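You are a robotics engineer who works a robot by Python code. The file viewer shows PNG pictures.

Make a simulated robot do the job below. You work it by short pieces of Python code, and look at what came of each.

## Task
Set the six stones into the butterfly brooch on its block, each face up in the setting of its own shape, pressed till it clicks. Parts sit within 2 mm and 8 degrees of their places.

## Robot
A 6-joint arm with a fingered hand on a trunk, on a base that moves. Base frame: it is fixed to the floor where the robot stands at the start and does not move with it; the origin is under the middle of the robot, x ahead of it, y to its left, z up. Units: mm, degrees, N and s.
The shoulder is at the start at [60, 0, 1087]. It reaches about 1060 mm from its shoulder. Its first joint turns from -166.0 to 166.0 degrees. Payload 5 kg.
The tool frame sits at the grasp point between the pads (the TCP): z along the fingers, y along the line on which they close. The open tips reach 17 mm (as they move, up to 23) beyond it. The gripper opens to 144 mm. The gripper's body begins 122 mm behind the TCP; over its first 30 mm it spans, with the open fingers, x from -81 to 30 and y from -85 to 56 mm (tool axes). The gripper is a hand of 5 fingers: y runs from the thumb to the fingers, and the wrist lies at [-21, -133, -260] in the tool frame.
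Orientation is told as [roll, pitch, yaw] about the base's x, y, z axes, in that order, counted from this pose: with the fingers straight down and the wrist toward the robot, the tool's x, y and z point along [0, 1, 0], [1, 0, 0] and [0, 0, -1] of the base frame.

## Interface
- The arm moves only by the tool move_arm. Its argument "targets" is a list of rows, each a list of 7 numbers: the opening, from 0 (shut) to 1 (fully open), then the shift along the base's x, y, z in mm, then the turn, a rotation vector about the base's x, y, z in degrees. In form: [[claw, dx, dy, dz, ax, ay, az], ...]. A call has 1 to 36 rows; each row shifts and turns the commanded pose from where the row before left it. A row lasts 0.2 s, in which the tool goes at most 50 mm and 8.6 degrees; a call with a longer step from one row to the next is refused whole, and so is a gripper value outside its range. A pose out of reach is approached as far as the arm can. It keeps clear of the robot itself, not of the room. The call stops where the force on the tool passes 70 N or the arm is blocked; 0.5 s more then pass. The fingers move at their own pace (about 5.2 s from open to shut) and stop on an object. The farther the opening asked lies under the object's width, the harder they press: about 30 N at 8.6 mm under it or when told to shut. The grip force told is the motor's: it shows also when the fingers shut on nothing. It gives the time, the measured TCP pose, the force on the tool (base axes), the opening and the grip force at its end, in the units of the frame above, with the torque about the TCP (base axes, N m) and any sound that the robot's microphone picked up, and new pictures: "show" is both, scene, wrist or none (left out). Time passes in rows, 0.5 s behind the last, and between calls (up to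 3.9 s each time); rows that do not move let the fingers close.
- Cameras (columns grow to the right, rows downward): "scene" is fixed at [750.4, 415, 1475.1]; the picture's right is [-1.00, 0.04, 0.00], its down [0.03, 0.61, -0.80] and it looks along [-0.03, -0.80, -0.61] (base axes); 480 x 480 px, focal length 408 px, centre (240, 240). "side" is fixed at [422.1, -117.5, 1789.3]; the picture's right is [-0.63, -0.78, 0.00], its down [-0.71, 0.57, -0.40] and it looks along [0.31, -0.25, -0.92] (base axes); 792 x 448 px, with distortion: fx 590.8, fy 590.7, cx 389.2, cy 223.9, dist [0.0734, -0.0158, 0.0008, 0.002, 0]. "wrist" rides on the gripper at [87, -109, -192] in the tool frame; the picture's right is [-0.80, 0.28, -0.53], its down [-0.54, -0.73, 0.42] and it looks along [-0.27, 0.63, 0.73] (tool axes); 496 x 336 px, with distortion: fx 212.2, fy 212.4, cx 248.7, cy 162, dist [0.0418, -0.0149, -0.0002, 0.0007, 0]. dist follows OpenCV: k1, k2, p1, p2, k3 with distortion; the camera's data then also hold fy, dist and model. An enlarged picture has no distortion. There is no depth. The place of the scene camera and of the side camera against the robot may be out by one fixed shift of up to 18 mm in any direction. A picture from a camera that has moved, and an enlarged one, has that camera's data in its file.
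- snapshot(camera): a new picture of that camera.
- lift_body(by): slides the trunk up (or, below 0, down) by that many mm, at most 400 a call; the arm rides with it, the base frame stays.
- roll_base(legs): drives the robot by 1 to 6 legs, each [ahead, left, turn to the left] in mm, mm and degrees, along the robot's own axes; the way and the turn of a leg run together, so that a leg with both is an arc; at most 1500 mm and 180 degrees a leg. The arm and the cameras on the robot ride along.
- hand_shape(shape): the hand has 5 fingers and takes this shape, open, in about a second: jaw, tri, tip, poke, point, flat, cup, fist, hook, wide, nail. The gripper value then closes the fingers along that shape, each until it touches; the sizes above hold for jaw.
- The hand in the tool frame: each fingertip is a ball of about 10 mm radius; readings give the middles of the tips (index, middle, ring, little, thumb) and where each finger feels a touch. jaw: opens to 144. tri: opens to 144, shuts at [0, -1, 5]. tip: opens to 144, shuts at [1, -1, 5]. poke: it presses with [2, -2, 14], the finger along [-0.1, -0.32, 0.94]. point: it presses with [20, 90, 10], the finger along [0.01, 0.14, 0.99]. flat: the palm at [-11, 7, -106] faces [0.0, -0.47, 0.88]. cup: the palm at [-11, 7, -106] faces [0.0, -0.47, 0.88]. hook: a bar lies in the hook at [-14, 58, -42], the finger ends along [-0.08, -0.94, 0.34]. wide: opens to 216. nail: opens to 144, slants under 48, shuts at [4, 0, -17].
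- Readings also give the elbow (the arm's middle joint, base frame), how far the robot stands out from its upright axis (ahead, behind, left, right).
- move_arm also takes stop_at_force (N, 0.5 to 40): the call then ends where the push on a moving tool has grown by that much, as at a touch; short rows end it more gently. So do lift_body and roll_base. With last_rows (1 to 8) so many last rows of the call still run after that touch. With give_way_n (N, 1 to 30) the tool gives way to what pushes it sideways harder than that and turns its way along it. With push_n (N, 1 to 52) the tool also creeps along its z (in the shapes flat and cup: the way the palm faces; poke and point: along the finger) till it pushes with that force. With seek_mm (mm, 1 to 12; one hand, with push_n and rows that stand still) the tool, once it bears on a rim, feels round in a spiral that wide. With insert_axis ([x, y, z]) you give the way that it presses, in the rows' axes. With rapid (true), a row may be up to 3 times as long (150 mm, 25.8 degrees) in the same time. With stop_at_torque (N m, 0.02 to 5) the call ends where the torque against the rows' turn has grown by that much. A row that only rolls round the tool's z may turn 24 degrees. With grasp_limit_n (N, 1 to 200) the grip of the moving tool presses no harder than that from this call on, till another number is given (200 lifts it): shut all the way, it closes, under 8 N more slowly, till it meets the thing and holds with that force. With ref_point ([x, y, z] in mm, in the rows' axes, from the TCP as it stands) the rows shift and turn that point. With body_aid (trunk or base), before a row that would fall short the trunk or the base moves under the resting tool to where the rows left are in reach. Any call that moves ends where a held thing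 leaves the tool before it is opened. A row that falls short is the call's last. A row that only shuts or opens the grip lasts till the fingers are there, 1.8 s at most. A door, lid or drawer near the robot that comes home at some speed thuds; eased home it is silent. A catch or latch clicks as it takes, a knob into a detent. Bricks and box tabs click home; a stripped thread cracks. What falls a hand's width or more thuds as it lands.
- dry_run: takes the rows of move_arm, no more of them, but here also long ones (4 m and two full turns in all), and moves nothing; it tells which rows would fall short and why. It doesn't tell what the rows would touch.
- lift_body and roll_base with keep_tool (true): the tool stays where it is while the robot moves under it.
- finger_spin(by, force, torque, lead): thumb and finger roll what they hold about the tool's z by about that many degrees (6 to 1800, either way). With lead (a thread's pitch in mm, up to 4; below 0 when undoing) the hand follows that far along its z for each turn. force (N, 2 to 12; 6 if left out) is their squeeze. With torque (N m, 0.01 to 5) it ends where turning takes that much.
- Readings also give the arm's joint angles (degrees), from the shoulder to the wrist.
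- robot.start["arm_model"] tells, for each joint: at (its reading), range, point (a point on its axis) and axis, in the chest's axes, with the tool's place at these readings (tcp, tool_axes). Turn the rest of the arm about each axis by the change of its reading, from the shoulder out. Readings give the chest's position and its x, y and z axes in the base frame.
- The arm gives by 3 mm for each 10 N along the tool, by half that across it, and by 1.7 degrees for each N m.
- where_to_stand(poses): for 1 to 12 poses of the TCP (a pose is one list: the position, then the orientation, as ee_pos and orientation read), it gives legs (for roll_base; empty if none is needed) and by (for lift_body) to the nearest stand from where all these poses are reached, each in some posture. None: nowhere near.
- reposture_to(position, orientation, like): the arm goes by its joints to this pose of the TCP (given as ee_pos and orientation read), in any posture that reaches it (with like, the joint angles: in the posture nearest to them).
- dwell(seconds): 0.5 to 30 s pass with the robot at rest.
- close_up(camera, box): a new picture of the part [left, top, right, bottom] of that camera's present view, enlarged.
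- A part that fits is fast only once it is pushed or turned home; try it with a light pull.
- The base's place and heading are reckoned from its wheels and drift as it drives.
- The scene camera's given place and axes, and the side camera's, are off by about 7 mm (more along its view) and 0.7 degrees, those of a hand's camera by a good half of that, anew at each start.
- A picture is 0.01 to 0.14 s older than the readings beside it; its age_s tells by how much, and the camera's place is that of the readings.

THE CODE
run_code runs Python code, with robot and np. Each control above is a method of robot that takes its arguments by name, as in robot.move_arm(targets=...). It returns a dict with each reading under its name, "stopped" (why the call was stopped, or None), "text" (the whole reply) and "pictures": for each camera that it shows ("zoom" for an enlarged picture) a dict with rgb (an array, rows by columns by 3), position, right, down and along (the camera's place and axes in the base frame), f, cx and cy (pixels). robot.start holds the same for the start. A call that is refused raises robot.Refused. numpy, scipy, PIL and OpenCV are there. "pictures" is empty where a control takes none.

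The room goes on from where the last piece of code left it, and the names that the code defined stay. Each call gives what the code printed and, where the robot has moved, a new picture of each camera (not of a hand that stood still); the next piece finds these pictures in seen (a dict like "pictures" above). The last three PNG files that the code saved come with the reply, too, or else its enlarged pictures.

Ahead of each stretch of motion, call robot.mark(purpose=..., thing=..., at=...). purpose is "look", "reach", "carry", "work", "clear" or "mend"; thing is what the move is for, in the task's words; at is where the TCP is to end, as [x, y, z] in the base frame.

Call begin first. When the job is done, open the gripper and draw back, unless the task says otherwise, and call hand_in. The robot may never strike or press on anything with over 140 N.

Request:
begin()

```text
The code runs in /workdir/runs/start0.
clock: 0.0
ee_pos: [294.4, -403.1, 1111.4]
orientation: [0.0, 0.0, 0.0]
wrist_force: [0.7, 0.3, 0.2]
moment: [0.02, 0.03, 0.0]
gripper_width: 143.6
gripper_force: 0.1
shape: jaw
fingertips: [[10.0, 80.1, 4.9], [-16.1, 82.3, 7.2], [-39.1, 82.7, -0.2], [-60.6, 79.8, -25.7], [-0.4, -82.7, 2.7]]
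joint angles: [76.6, -1.6, 0.0, 106.8, 14.7, 82.8, -112.5]
elbow: [67.6, -30.3, 1442.7]
trunk travel left (down, up): [-496.0, 94.0]
robot x, y, heading: [-1.0, 2.7, 0.2]
stands out: [402.0, 319.0, 319.0, 492.0]
chest position: [-0.4, -1.2, 1086.1]
chest axes: [[1.0, 0.0, 0.0], [0.0, 1.0, 0.0006], [0.0, -0.0006, 1.0]]
at 0 s; pictures: scene, wrist, side
```

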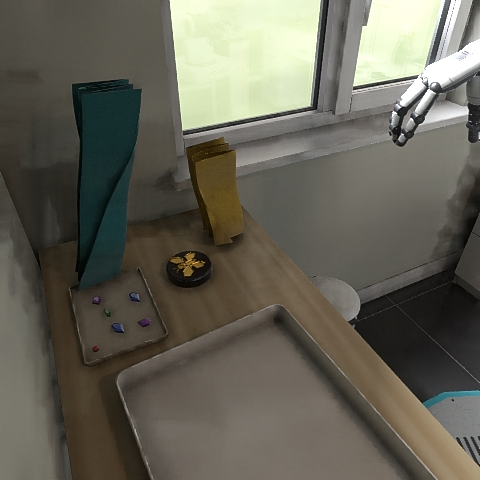

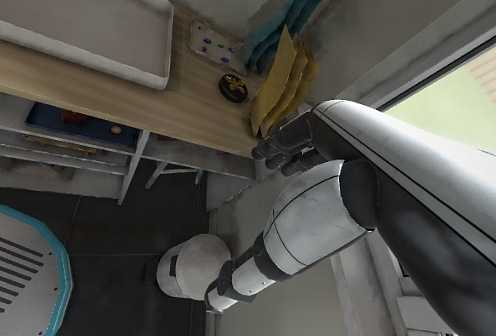

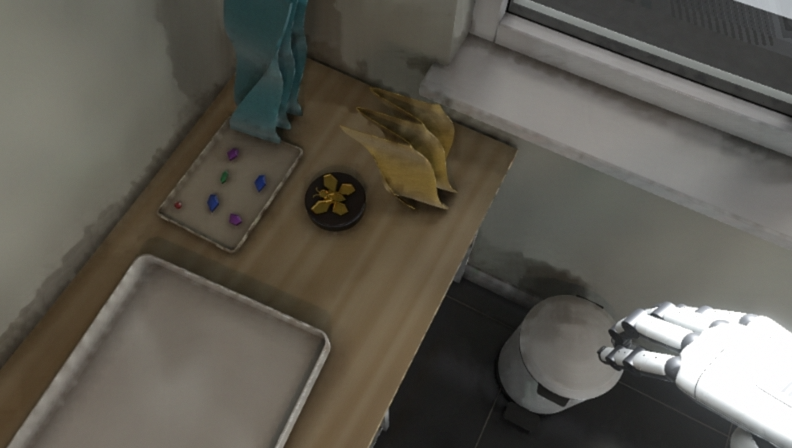

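```python
from PIL import Image
import cv2, json
s=robot.start
for k,v in s.items():
    if k not in('pictures','text'): print(k,v)
for c,p in s['pictures'].items():
    print(c,{k:(v if k!='rgb' else v.shape) for k,v in p.items()})
def save(p,name):
    Image.fromarray(p['rgb'] if isinstance(p,dict) else p).save(name)
z1=robot.close_up(camera='side',box=[295,160,375,240])
z2=robot.close_up(camera='side',box=[160,125,290,255])
z3=robot.close_up(camera='scene',box=[155,235,225,305])
for z,n in((z1,'a'),(z2,'b'),(z3,'c')):
    p=z['pictures']['zoom'];print({k:(v if k!='rgb' else v.shape) for k,v in p.items()});save(p,n+'.png')
print(z1['text'])
```

```text
stopped None
clock 0.0
ee_pos [294.4, -403.1, 1111.4]
orientation [0.0, 0.0, 0.0]
wrist_force [0.7, 0.3, 0.2]
moment [0.02, 0.03, 0.0]
gripper_width 143.6
gripper_force 0.1
shape jaw
fingertips [[10.0, 80.1, 4.9], [-16.1, 82.3, 7.2], [-39.1, 82.7, -0.2], [-60.6, 79.8, -25.7], [-0.4, -82.7, 2.7]]
joint angles [76.6, -1.6, 0.0, 106.8, 14.7, 82.8, -112.5]
elbow [67.6, -30.3, 1442.7]
trunk travel left (down, up) [-496.0, 94.0]
robot x, y, heading [-1.0, 2.7, 0.2]
stands out [402.0, 319.0, 319.0, 492.0]
chest position [-0.4, -1.2, 1086.1]
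chest axes [[1.0, 0.0, 0.0], [0.0, 1.0, 0.0006], [0.0, -0.0006, 1.0]]
arm_model {'at': [76.57, -1.63, 0.0, 106.76, 14.72, 82.84, -112.45], 'range': [[-164.0, 164.0], [-84.0, 118.0], [0.0, 0.0], [2.0, 147.0], [-164.0, 164.0], [-164.0, 164.0], [-172.0, 172.0]], 'point': [[60.0, 0.5, -171.4], [60.0, 0.7, 0.2], [59.3, 3.6, 106.3], [66.8, -27.4, 355.0], [98.6, -160.6, 358.5], [161.1, -422.6, 285.9], [203.2, -422.7, 230.0]], 'axis': [[0.0, -0.0006, -1.0], [0.9727, 0.2322, -0.0001], [0.0, 0.0, 0.0], [0.9727, 0.2322, -0.0001], [0.2242, -0.9391, -0.2605], [0.9401, -0.3309, 0.0821], [0.6016, -0.0007, -0.7988]], 'slides': [False, False, False, False, False, False, False], 'tcp': [294.4, -401.5, 25.6], 'tool_axes': [[0.0003, 1.0, -0.0006], [1.0, -0.0003, -0.0003], [-0.0003, -0.0006, -1.0]]}
scene {'position': array([ 750.4,  415. , 1475.1]), 'right': array([-0.9991,  0.0418,  0.    ]), 'down': array([ 0.0253,  0.6051, -0.7957]), 'along': array([-0.0333, -0.795 , -0.6057]), 'f': 407.9, 'cx': 240.0, 'cy': 240.0, 'age_s': 0.031, 'rgb': (480, 480, 3)}
wrist {'position': array([ 184.2, -316.1, 1303.6]), 'right': array([ 0.2844, -0.7971,  0.5328]), 'down': array([-0.7253, -0.5423, -0.4242]), 'along': array([ 0.627 , -0.2657, -0.7323]), 'f': 212.2, 'cx': 248.7, 'cy': 162.0, 'fy': 212.4, 'dist': array([ 0.0418, -0.0149, -0.0002,  0.0007,  0.    ]), 'model': 'radial', 'age_s': 0.033, 'rgb': (336, 496, 3)}
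side {'position': array([ 422.1, -117.5, 1789.3]), 'right': array([-0.6254, -0.7803,  0.    ]), 'down': array([-0.714 ,  0.5723, -0.4033]), 'along': array([ 0.3147, -0.2522, -0.9151]), 'f': 590.8, 'cx': 389.2, 'cy': 223.9, 'fy': 590.7, 'dist': array([ 0.0734, -0.0158,  0.0008,  0.002 ,  0.    ]), 'model': 'radial', 'age_s': 0.037, 'rgb': (448, 792, 3)}
{'position': array([ 422.1, -117.5, 1789.3]), 'right': array([-0.6254, -0.7803,  0.    ]), 'down': array([-0.714 ,  0.5723, -0.4033]), 'along': array([ 0.3147, -0.2522, -0.9151]), 'f': 3303.2, 'cx': 698.8, 'cy': 357.1, 'age_s': 0.037, 'rgb': (447, 792, 3)}
{'position': array([ 422.1, -117.5, 1789.3]), 'right': array([-0.6254, -0.7803,  0.    ]), 'down': array([-0.714 ,  0.5723, -0.4033]), 'along': array([ 0.3147, -0.2522, -0.9151]), 'f': 2037.8, 'cx': 958.4, 'cy': 340.0, 'age_s': 0.037, 'rgb': (447, 792, 3)}
{'position': array([ 750.4,  415. , 1475.1]), 'right': array([-0.9991,  0.0418,  0.    ]), 'down': array([ 0.0253,  0.6051, -0.7957]), 'along': array([-0.0333, -0.795 , -0.6057]), 'f': 2796.8, 'cx': 582.9, 'cy': 34.3, 'age_s': 0.031, 'rgb': (480, 480, 3)}
5.59 times; it has an f, cx and cy of its own
at 0 s; pictures: a.png, b.png, c.png
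```

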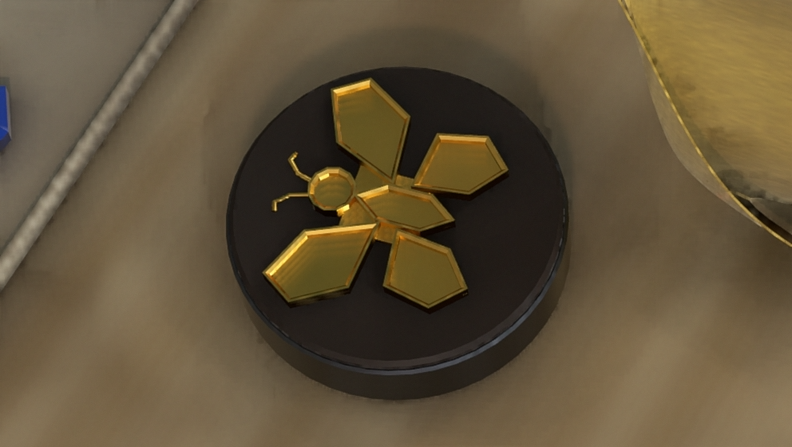

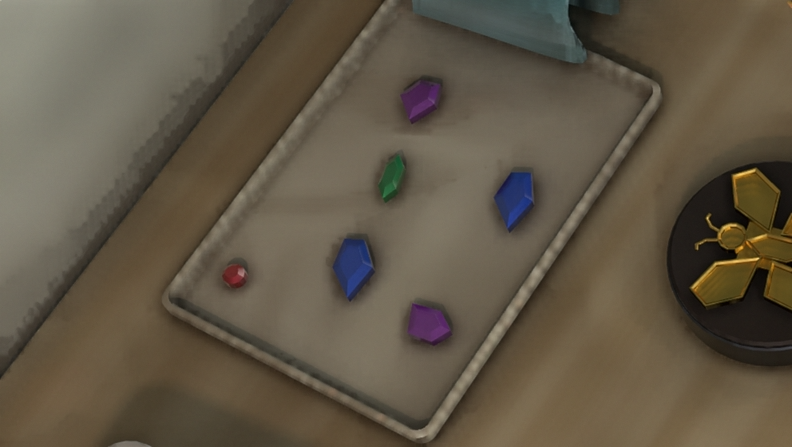

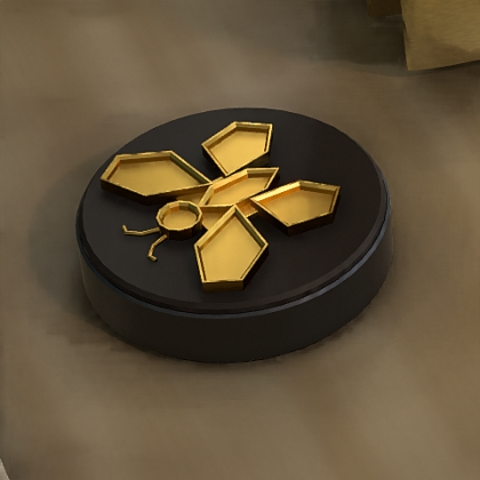

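```python
def cu(cam,cx,cy,w=None,h=None):
    W,H={'side':(792,448),'scene':(480,480),'wrist':(496,336)}[cam]
    if w is None: w=W/6
    if h is None: h=w*H/W
    l=min(max(cx-w/2,0),W-w);t=min(max(cy-h/2,0),H-h)
    return robot.close_up(camera=cam,box=[l,t,l+w,t+h])['pictures']['zoom']
S1=cu('side',235,170,80);S2=cu('side',208,208,80)
C1=cu('scene',118,322,72)
save(S1,'a.png');save(S2,'b.png');
Image.fromarray(C1['rgb']).resize((960,960),Image.LANCZOS).save('c.png')
```

```text
at 0 s; pictures: a.png, b.png, c.png
```

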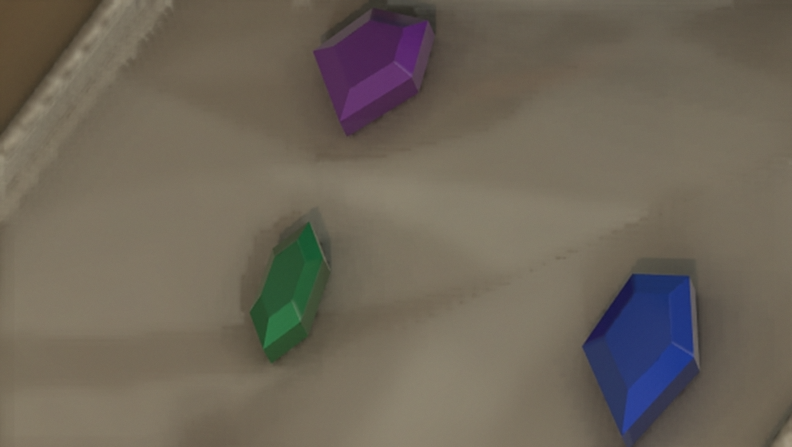

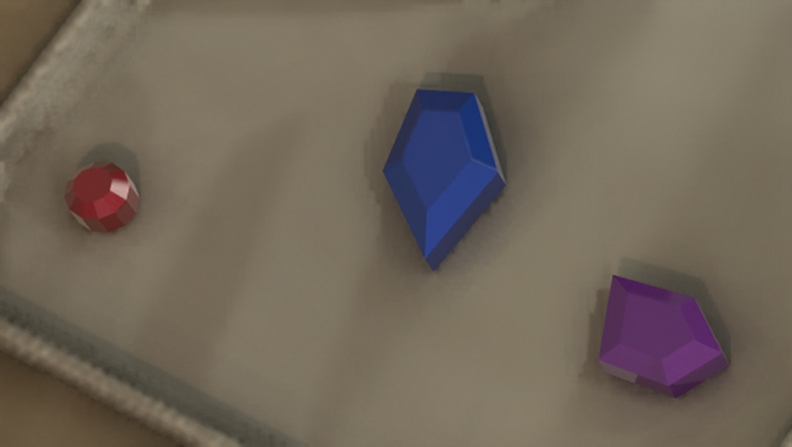

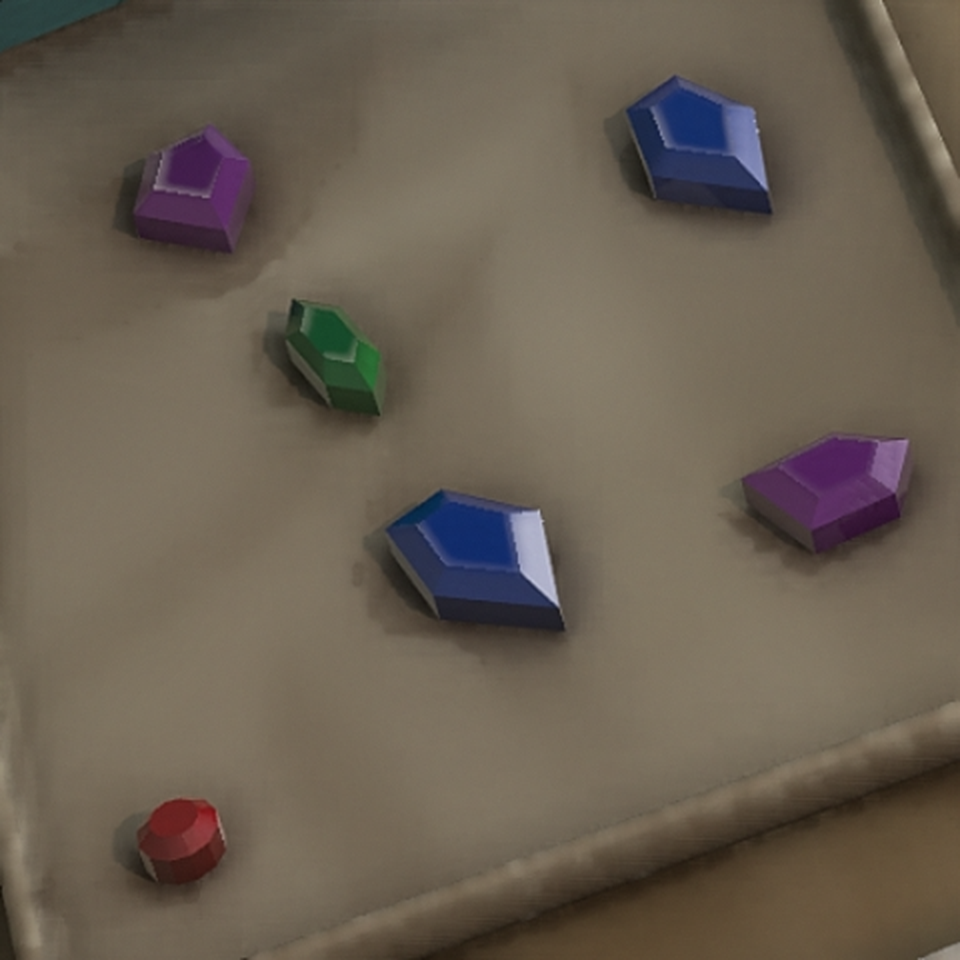

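```python
def ray(p,u,v):
    fx=p['f'];fy=p.get('fy',fx)
    if 'dist' in p and p['dist'] is not None:
        K=np.array([[fx,0,p['cx']],[0,fy,p['cy']],[0,0,1.]])
        x,y=cv2.undistortPoints(np.array([[[u,v]]],float),K,np.array(p['dist'],float))[0,0]
    else: x=(u-p['cx'])/fx;y=(v-p['cy'])/fy
    d=x*p['right']+y*p['down']+p['along']
    return np.array(p['position'],float),d/np.linalg.norm(d)
def proj(p,X):
    X=np.atleast_2d(X)-p['position']
    x=X@p['right']/(X@p['along']);y=X@p['down']/(X@p['along'])
    if 'dist' in p and p['dist'] is not None:
        k1,k2,p1,p2,k3=p['dist'];r2=x*x+y*y;k=1+k1*r2+k2*r2*r2+k3*r2**3
        x,y=x*k+2*p1*x*y+p2*(r2+2*x*x),y*k+p1*(r2+2*y*y)+2*p2*x*y
    return np.c_[x*p['f']+p['cx'],y*p.get('fy',p['f'])+p['cy']]
def tri(*rs):
    A=np.zeros((3,3));b=np.zeros(3)
    for o,d in rs:
        M=np.eye(3)-np.outer(d,d);A+=M;b+=M@o
    X=np.linalg.solve(A,b)
    return X,[np.linalg.norm(np.cross(X-o,d)) for o,d in rs]
def onz(p,u,v,z):
    o,d=ray(p,u,v);return o+d*(z-o[2])/d[2]
np.set_printoptions(precision=2,suppress=True,linewidth=160)
Z1=z1['pictures']['zoom'];Z3=z3['pictures']['zoom']
print('red top',tri(ray(S2,92,187),ray(C1,179/2,817/2)))
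print('blueA tip',tri(ray(S2,428,259),ray(C1,560/2,603/2)))
print('blueB tip',tri(ray(S1,622,436),ray(C1,769/2,187/2)))
print('green tip',tri(ray(S1,267,353),ray(C1,377/2,389/2)))
print('head',tri(ray(Z1,331,188),ray(Z3,179,214)))
print('body tail',tri(ray(Z1,454,220),ray(Z3,279,168)))
P0=s['pictures']
for n,a,b in [('tray c1',(232,252),(168,336)),('tray c2',(160,212),(85,364)),('tray c3',(303,150),(139,268)),('big tray c1',(329,338),(280,305)),('big c2',(142,256),(117,375)),('tablecorner',(517,148),(243,206)),('yellow top',(341,126),(194,162)),('yellow top2',(447,208),(235,150)) ]:
    print(n,tri(ray(P0['side'],*a),ray(P0['scene'],*b)))
for c in('scene','side'):
    im=Image.fromarray(P0[c]['rgb']);im.resize((im.width*2,im.height*2),Image.LANCZOS).save(c+'.png')
```

```text
red top (array([1017.6 , -108.6 ,  823.34]), [np.float64(5.125452480675481), np.float64(5.1254524806756745)])
blueA tip (array([ 969.14, -148.8 ,  820.69]), [np.float64(4.558501268203472), np.float64(4.558501268203327)])
blueB tip (array([ 950.45, -236.24,  821.24]), [np.float64(4.583451330449718), np.float64(4.58345133044967)])
green tip (array([1006.68, -194.54,  820.36]), [np.float64(4.560481411201694), np.float64(4.560481411201509)])
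head (array([ 862.75, -321.78,  843.12]), [np.float64(4.312678159577535), np.float64(4.3126781595776675)])
body tail (array([ 829.4 , -345.73,  842.5 ]), [np.float64(4.259716244690905), np.float64(4.259716244691041)])
tray c1 (array([ 879.31, -134.54,  819.62]), [np.float64(6.136973919392922), np.float64(6.136973919392898)])
tray c2 (array([1031.14,  -77.35,  812.59]), [np.float64(3.84527867796729), np.float64(3.8452786779670394)])
tray c3 (array([ 971.7 , -351.45,  816.96]), [np.float64(6.232052045303546), np.float64(6.232052045303638)])
big tray c1 (array([ 645.55, -175.07,  855.04]), [np.float64(3.421892360783545), np.float64(3.4218923607838043)])
big c2 (array([948.92, -15.94, 861.27]), [np.float64(3.3542276890540297), np.float64(3.3542276890537526)])
tablecorner (array([ 713.68, -672.69,  795.14]), [np.float64(21.594379123396827), np.float64(21.594379123397253)])
yellow top (array([ 813.97, -347.48, 1098.5 ]), [np.float64(1.8438870720007356), np.float64(1.8438870720006075)])
yellow top2 (array([ 684.39, -403.42, 1076.13]), [np.float64(46.05651475564303), np.float64(46.05651475564319)])
at 0 s; pictures: scene.png, side.png
```

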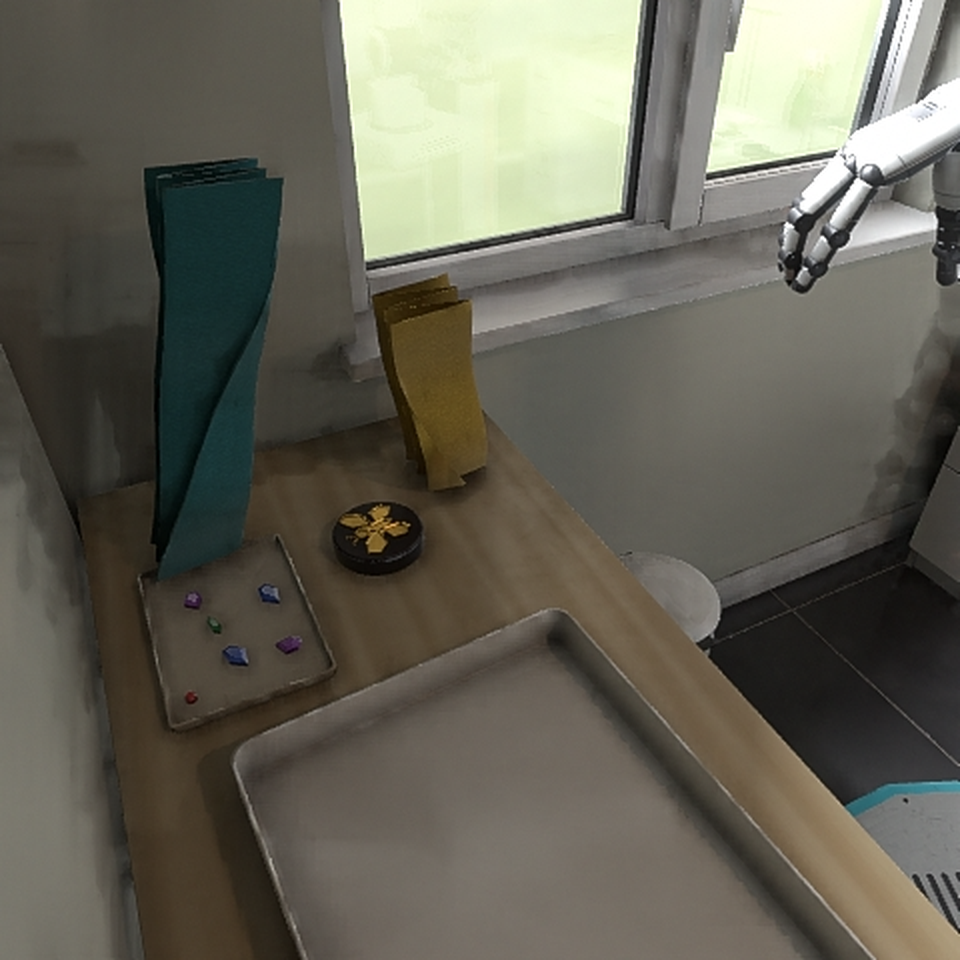

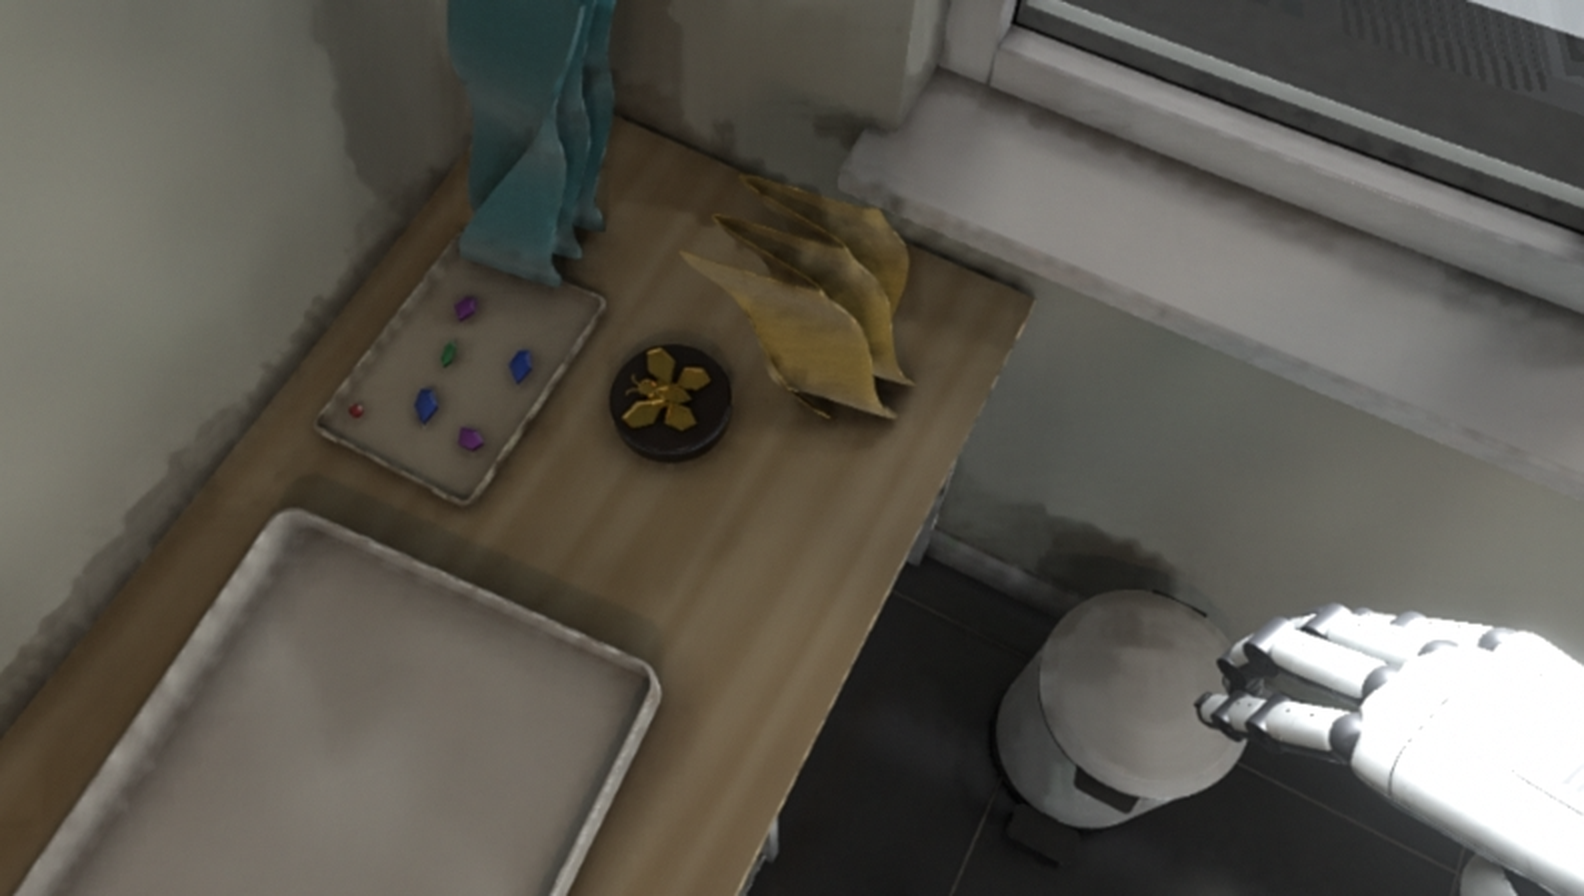

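```python
Y1=cu('side',385,165,300);Y2=cu('scene',210,215,170);Y3=cu('wrist',262,75,220)
save(Y1,'a.png');Image.fromarray(Y2['rgb']).resize((960,960),Image.LANCZOS).save('b.png');Image.fromarray(Y3['rgb']).resize((992,672),Image.LANCZOS).save('c.png')
print(Y3['rgb'].shape)
```

```text
(331, 496, 3)
at 0 s; pictures: a.png, b.png, c.png
```

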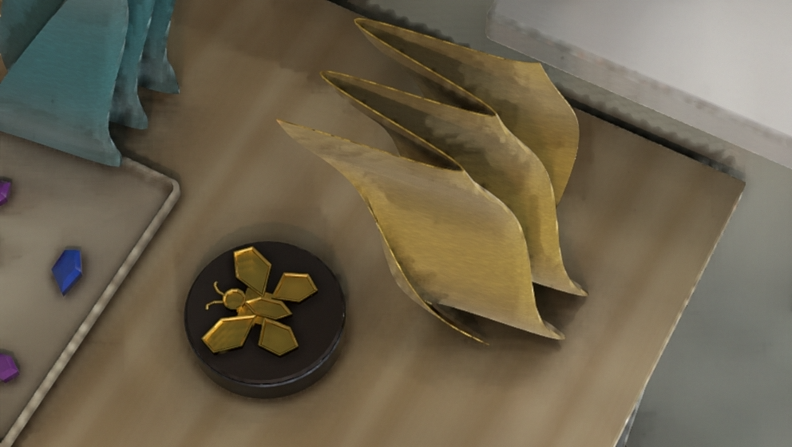

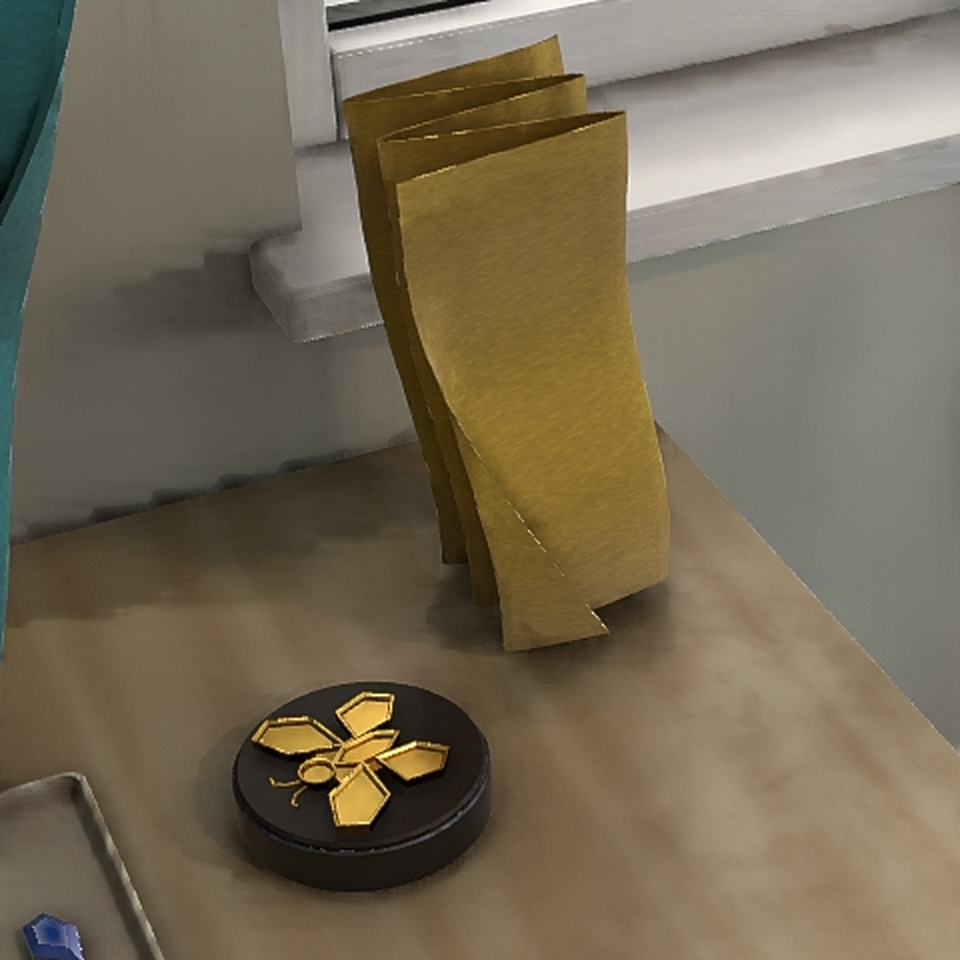

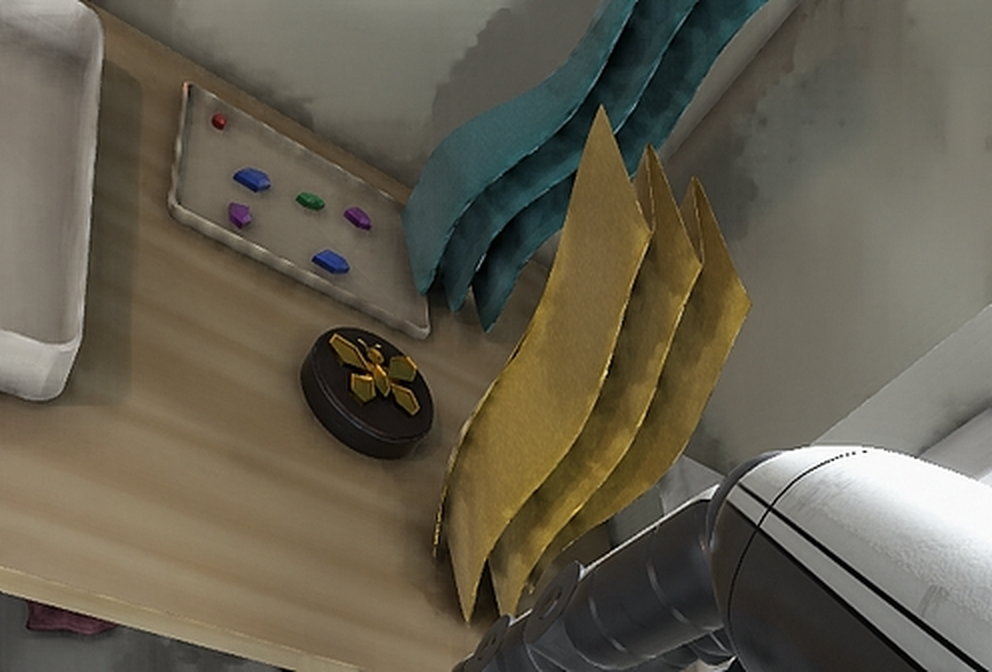

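```python
ky=331/672
def t3(a=None,b=None,c=None):
    rs=[]
    if a: rs.append(ray(Y1,*a))
    if b: rs.append(ray(Y2,b[0]/2,b[1]/2))
    if c: rs.append(ray(Y3,c[0]/2,c[1]*ky))
    X,e=tri(*rs);return X,np.array(e)
print('top L',t3((277,121),(397,184),(601,104)),t3((277,121),(397,184)))
print('top R',t3((464,172),(625,112),(649,233)))
print('top L2',t3((321,73),(378,140),(649,145)))
print('top R2',t3((497,116),(584,74),(701,264)))
print('bot R',t3((564,339),(668,580),(469,624)))
print('bot flap',t3((489,345),(609,633),(436,560)))
print('bot L',onz(Y2,505/2,651/2,815))
for b in[(402,260),(415,330),(450,410),(480,520)]:
    o,d=ray(Y2,b[0]/2,b[1]/2)
    best=[]
    edge=np.array([(277,121),(300,143),(335,165),(360,195),(380,235),(392,275),(420,303)],float)
    for i in range(len(edge)-1):
        for t in np.linspace(0,1,20):
            q=edge[i]*(1-t)+edge[i+1]*t
            X,e=tri((o,d),ray(Y1,*q));best.append((e[0],X))
    print(b,min(best,key=lambda x:x[0]))
# table edges
for u,v in[(517,148),(470,245),(420,345),(372,447),(310,58),(235,72),(120,220),(0,370)]:
    print((u,v),onz(P0['side'],u,v,812))
T1=cu('side',265,75,260);T2=cu('scene',110,185,230);T3=cu('wrist',270,50,150)
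save(T1,'a.png');Image.fromarray(T2['rgb']).resize((960,960),Image.LANCZOS).save('b.png')
im=Image.fromarray(P0['wrist']['rgb']);im.resize((im.width*2,im.height*2),Image.LANCZOS).save('c.png')
```

```text
top L (array([ 812.58, -345.65, 1099.02]), array([3.3 , 3.43, 0.55])) (array([ 812.41, -344.93, 1099.39]), array([3.34, 3.34]))
top R (array([ 728.25, -401.62, 1098.52]), array([3.42, 2.9 , 0.74]))
top L2 (array([ 821.58, -381.97, 1098.68]), array([3.82, 3.47, 0.76]))
top R2 (array([ 743.3 , -436.49, 1099.13]), array([3.41, 3.11, 0.44]))
bot R (array([ 707.72, -487.57,  813.89]), array([5.41, 4.33, 1.28]))
bot flap (array([ 736.86, -442.32,  818.04]), array([4.08, 3.89, 0.37]))
bot L [ 782.19 -431.34  815.  ]
(402, 260) (np.float64(0.18394337734429594), array([ 811.61, -364.54, 1056.06]))
(415, 330) (np.float64(0.1550735113471955), array([ 809.82, -381.67, 1015.71]))
(450, 410) (np.float64(0.038674357134775204), array([ 798.47, -391.51,  972.08]))
(480, 520) (np.float64(0.28222022555328474), array([ 788.66, -397.47,  912.62]))
(517, 148) [ 729.37 -675.69  812.  ]
(470, 245) [ 636.52 -473.18  812.  ]
(420, 345) [ 555.81 -289.74  812.  ]
(372, 447) [ 482.71 -131.86  812.  ]
(310, 58) [1149.86 -492.48  812.  ]
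(235, 72) [1215.12 -353.36  812.  ]
(120, 220) [1066.05  -15.24  812.  ]
(0, 370) [947.83 254.87 812.  ]
at 0 s; pictures: a.png, b.png, c.png
```

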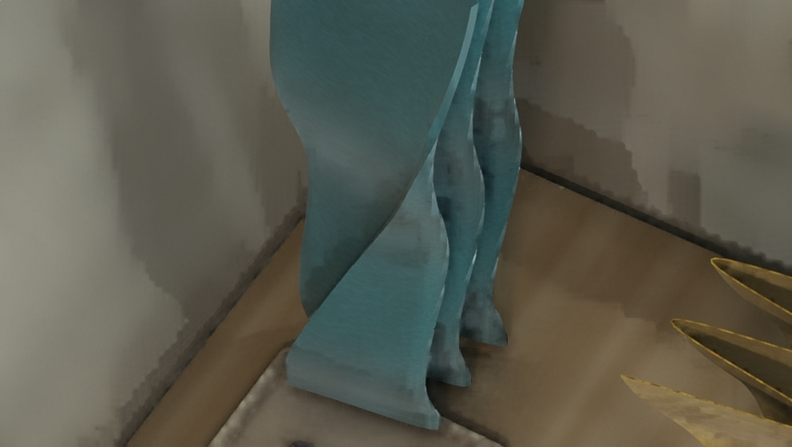

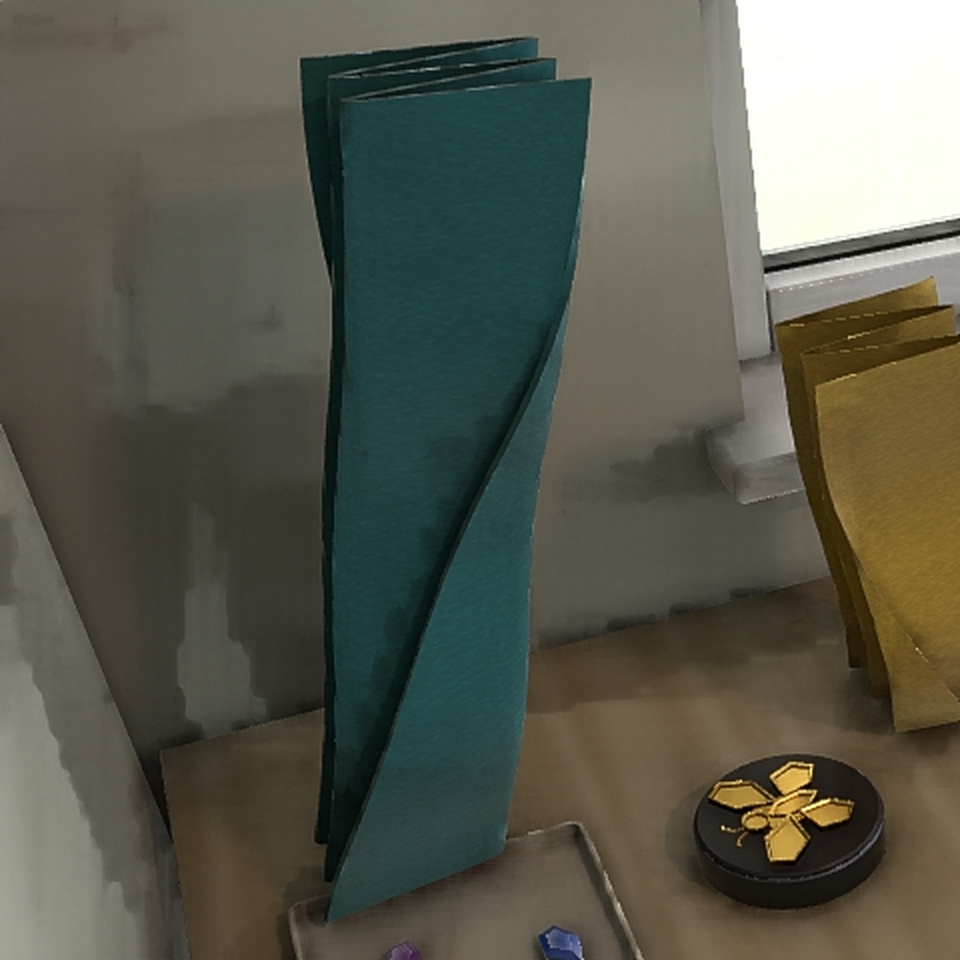

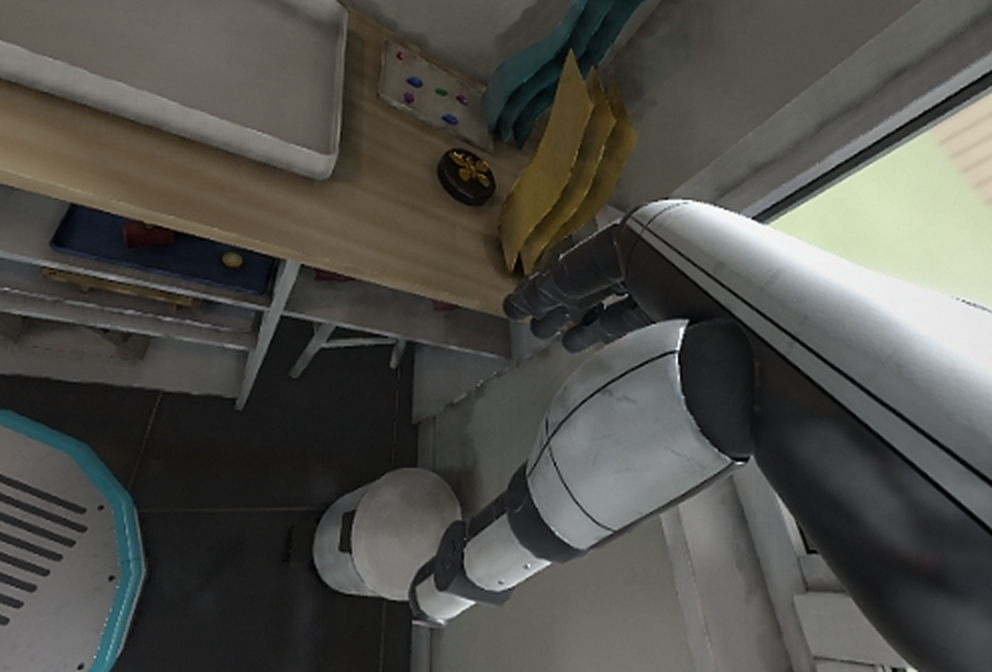

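```python
for a,b in[((440,430),(503,851)),((288,386),(328,921)),((435,150),(543,385))]:
    print(tri(ray(T1,*a),ray(T2,b[0]/2,b[1]/2)))
for b in[(591,78),(342,100)]:
    o,d=ray(T2,b[0]/2,b[1]/2)
    print([o+d*(y-o[1])/d[1] for y in(-220,-260,-300,-340)])
BS=cu('side',334,195,88);BC=cu('scene',187,264,44)
def up(p,name,k=2):
    im=Image.fromarray(p['rgb'] if isinstance(p,dict) else p);im.resize((int(im.width*k),int(im.height*k)),Image.LANCZOS).save(name)
up(BS,'a.png');up(BC,'b.png',3)
```

```text
(array([1009.79, -326.26,  820.43]), [np.float64(4.393645170089892), np.float64(4.393645170090038)])
(array([1093.33, -269.61,  823.61]), [np.float64(4.684456832983282), np.float64(4.6844568329833)])
(array([ 950.2 , -345.68, 1109.32]), [np.float64(12.552597446568074), np.float64(12.552597446568079)])
[array([ 872.77, -220.  , 1283.6 ]), array([ 880.47, -260.  , 1271.54]), array([ 888.18, -300.  , 1259.48]), array([ 895.89, -340.  , 1247.41])]
[array([ 963.45, -220.  , 1276.93]), array([ 976.87, -260.  , 1264.45]), array([ 990.29, -300.  , 1251.97]), array([1003.71, -340.  , 1239.48])]
at 0 s; pictures: a.png, b.png
```

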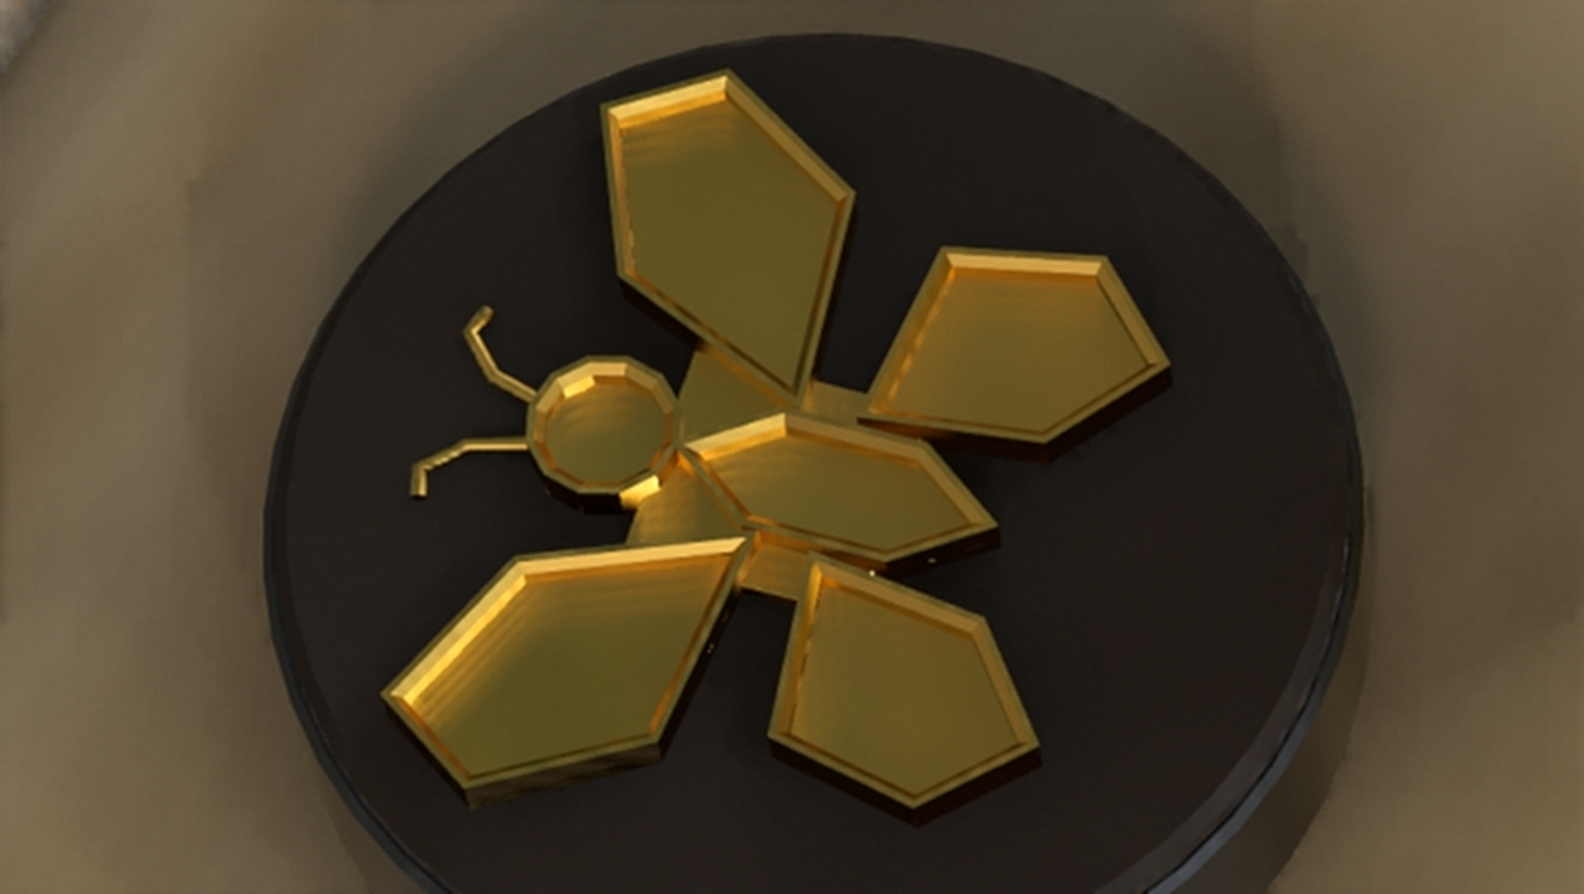

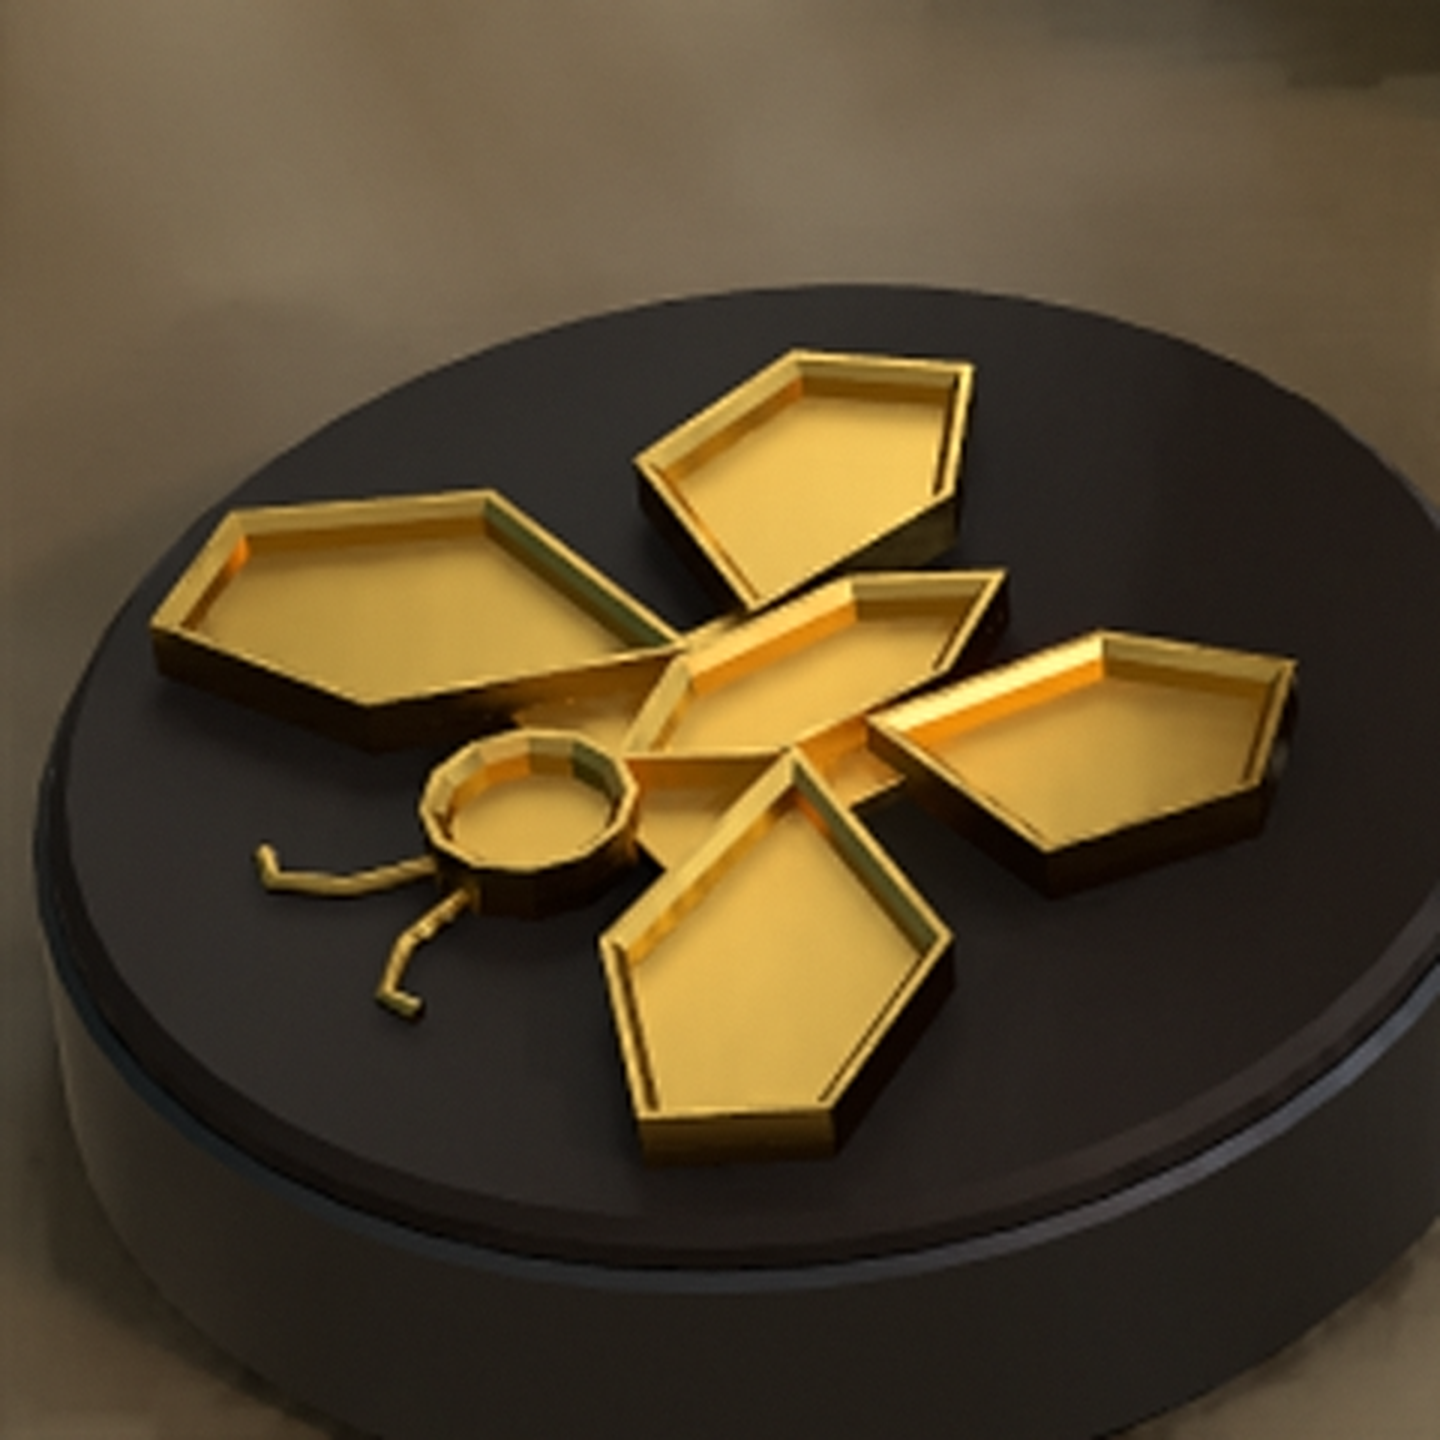

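```python
setS={'W1':[(800,410),(618,276),(600,103),(729,68),(856,192)],
'W2':[(756,534),(514,558),(380,694),(467,789),(659,741)],
'w1':[(857,419),(942,246),(1108,255),(1170,365),(1046,443)],
'w2':[(811,552),(768,736),(915,809),(1040,745),(985,616)],
'B':[(679,447),(784,410),(927,440),(999,526),(887,562),(742,529)],'H':[(604,425)]}
setC={'W1':[(688,647),(367,707),(151,626),(229,511),(492,488)],
'W2':[(793,746),(600,938),(639,1119),(834,1111),(953,936)],
'w1':[(750,612),(634,459),(793,349),(974,364),(953,497)],
'w2':[(866,718),(1046,853),(1262,785),(1298,661),(1099,630)],
'B':[(618,756),(676,655),(843,572),(1006,569),(950,668),(785,753)],'H':[(529,801)]}
for k in setS:
    X=np.array([tri(ray(BS,a[0]/2,a[1]/2),ray(BC,b[0]/3,b[1]/3))[0] for a,b in zip(setS[k],setC[k])])
    print(k,X.round(1).tolist(),np.linalg.norm(X-np.roll(X,-1,0),axis=1))
stS={'pA':(233,154),'g':(224.5,177),'bB':(260.5,183.5),'bA':(213.5,202.5),'pB':(235.5,219.5),'r':(178.5,205)}
stC={'pA':(96.5,300),'g':(107,312.5),'bB':(134.5,297),'bA':(117.7,328),'pB':(144,323),'r':(95.7,349)}
ZS={};ZC={}
for k in stS:
    ZS[k]=cu('side',*stS[k],w=44);ZC[k]=cu('scene',*stC[k],w=20)
print(ZS['r']['f'],ZC['r']['f'],ZS['r']['rgb'].shape,ZC['r']['rgb'].shape)
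ks=list(stS)
def tile(D,ks,crop):
    ims=[np.pad(D[k]['rgb'][:,crop:crop+480],((0,480-D[k]['rgb'].shape[0]),(0,0),(0,0))) for k in ks]
    im=np.vstack([np.hstack(ims[:3]),np.hstack(ims[3:])]).astype(float)
    return np.clip(255*(im/255)**0.7*1.15,0,255).astype(np.uint8)
save(tile(ZS,ks,156),'a.png');save(tile(ZC,ks,0),'b.png')
```

```text
W1 [[852.1, -338.4, 842.3], [875.3, -333.1, 842.1], [892.2, -343.2, 842.0], [887.4, -355.8, 842.2], [868.0, -357.3, 842.4]] [23.87 19.68 13.46 19.49 24.72]
W2 [[843.7, -326.7, 842.4], [856.4, -306.4, 842.4], [852.5, -287.3, 842.3], [838.9, -288.0, 841.9], [831.3, -305.7, 842.3]] [23.97 19.5  13.6  19.32 24.38]
w1 [[847.8, -342.2, 842.2], [857.7, -360.4, 842.3], [846.5, -372.8, 842.4], [832.7, -370.0, 842.7], [833.7, -355.3, 842.0]] [20.69 16.69 14.05 14.84 19.17]
w2 [[838.7, -329.8, 842.3], [825.1, -314.4, 842.3], [809.7, -320.9, 842.5], [807.5, -334.6, 842.6], [822.1, -338.9, 842.4]] [20.53 16.7  13.89 15.31 18.88]
B [[856.4, -326.6, 842.1], [852.9, -337.0, 842.7], [841.2, -346.1, 842.6], [829.2, -346.0, 842.6], [832.9, -334.9, 842.6], [844.5, -325.8, 842.8]] [11.06 14.76 12.03 11.68 14.79 11.97]
H [[862.8, -322.1, 842.0]] [0.]
9438.0 6525.8 (447, 792, 3) (480, 480, 3)
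at 0 s; pictures: a.png, b.png
```

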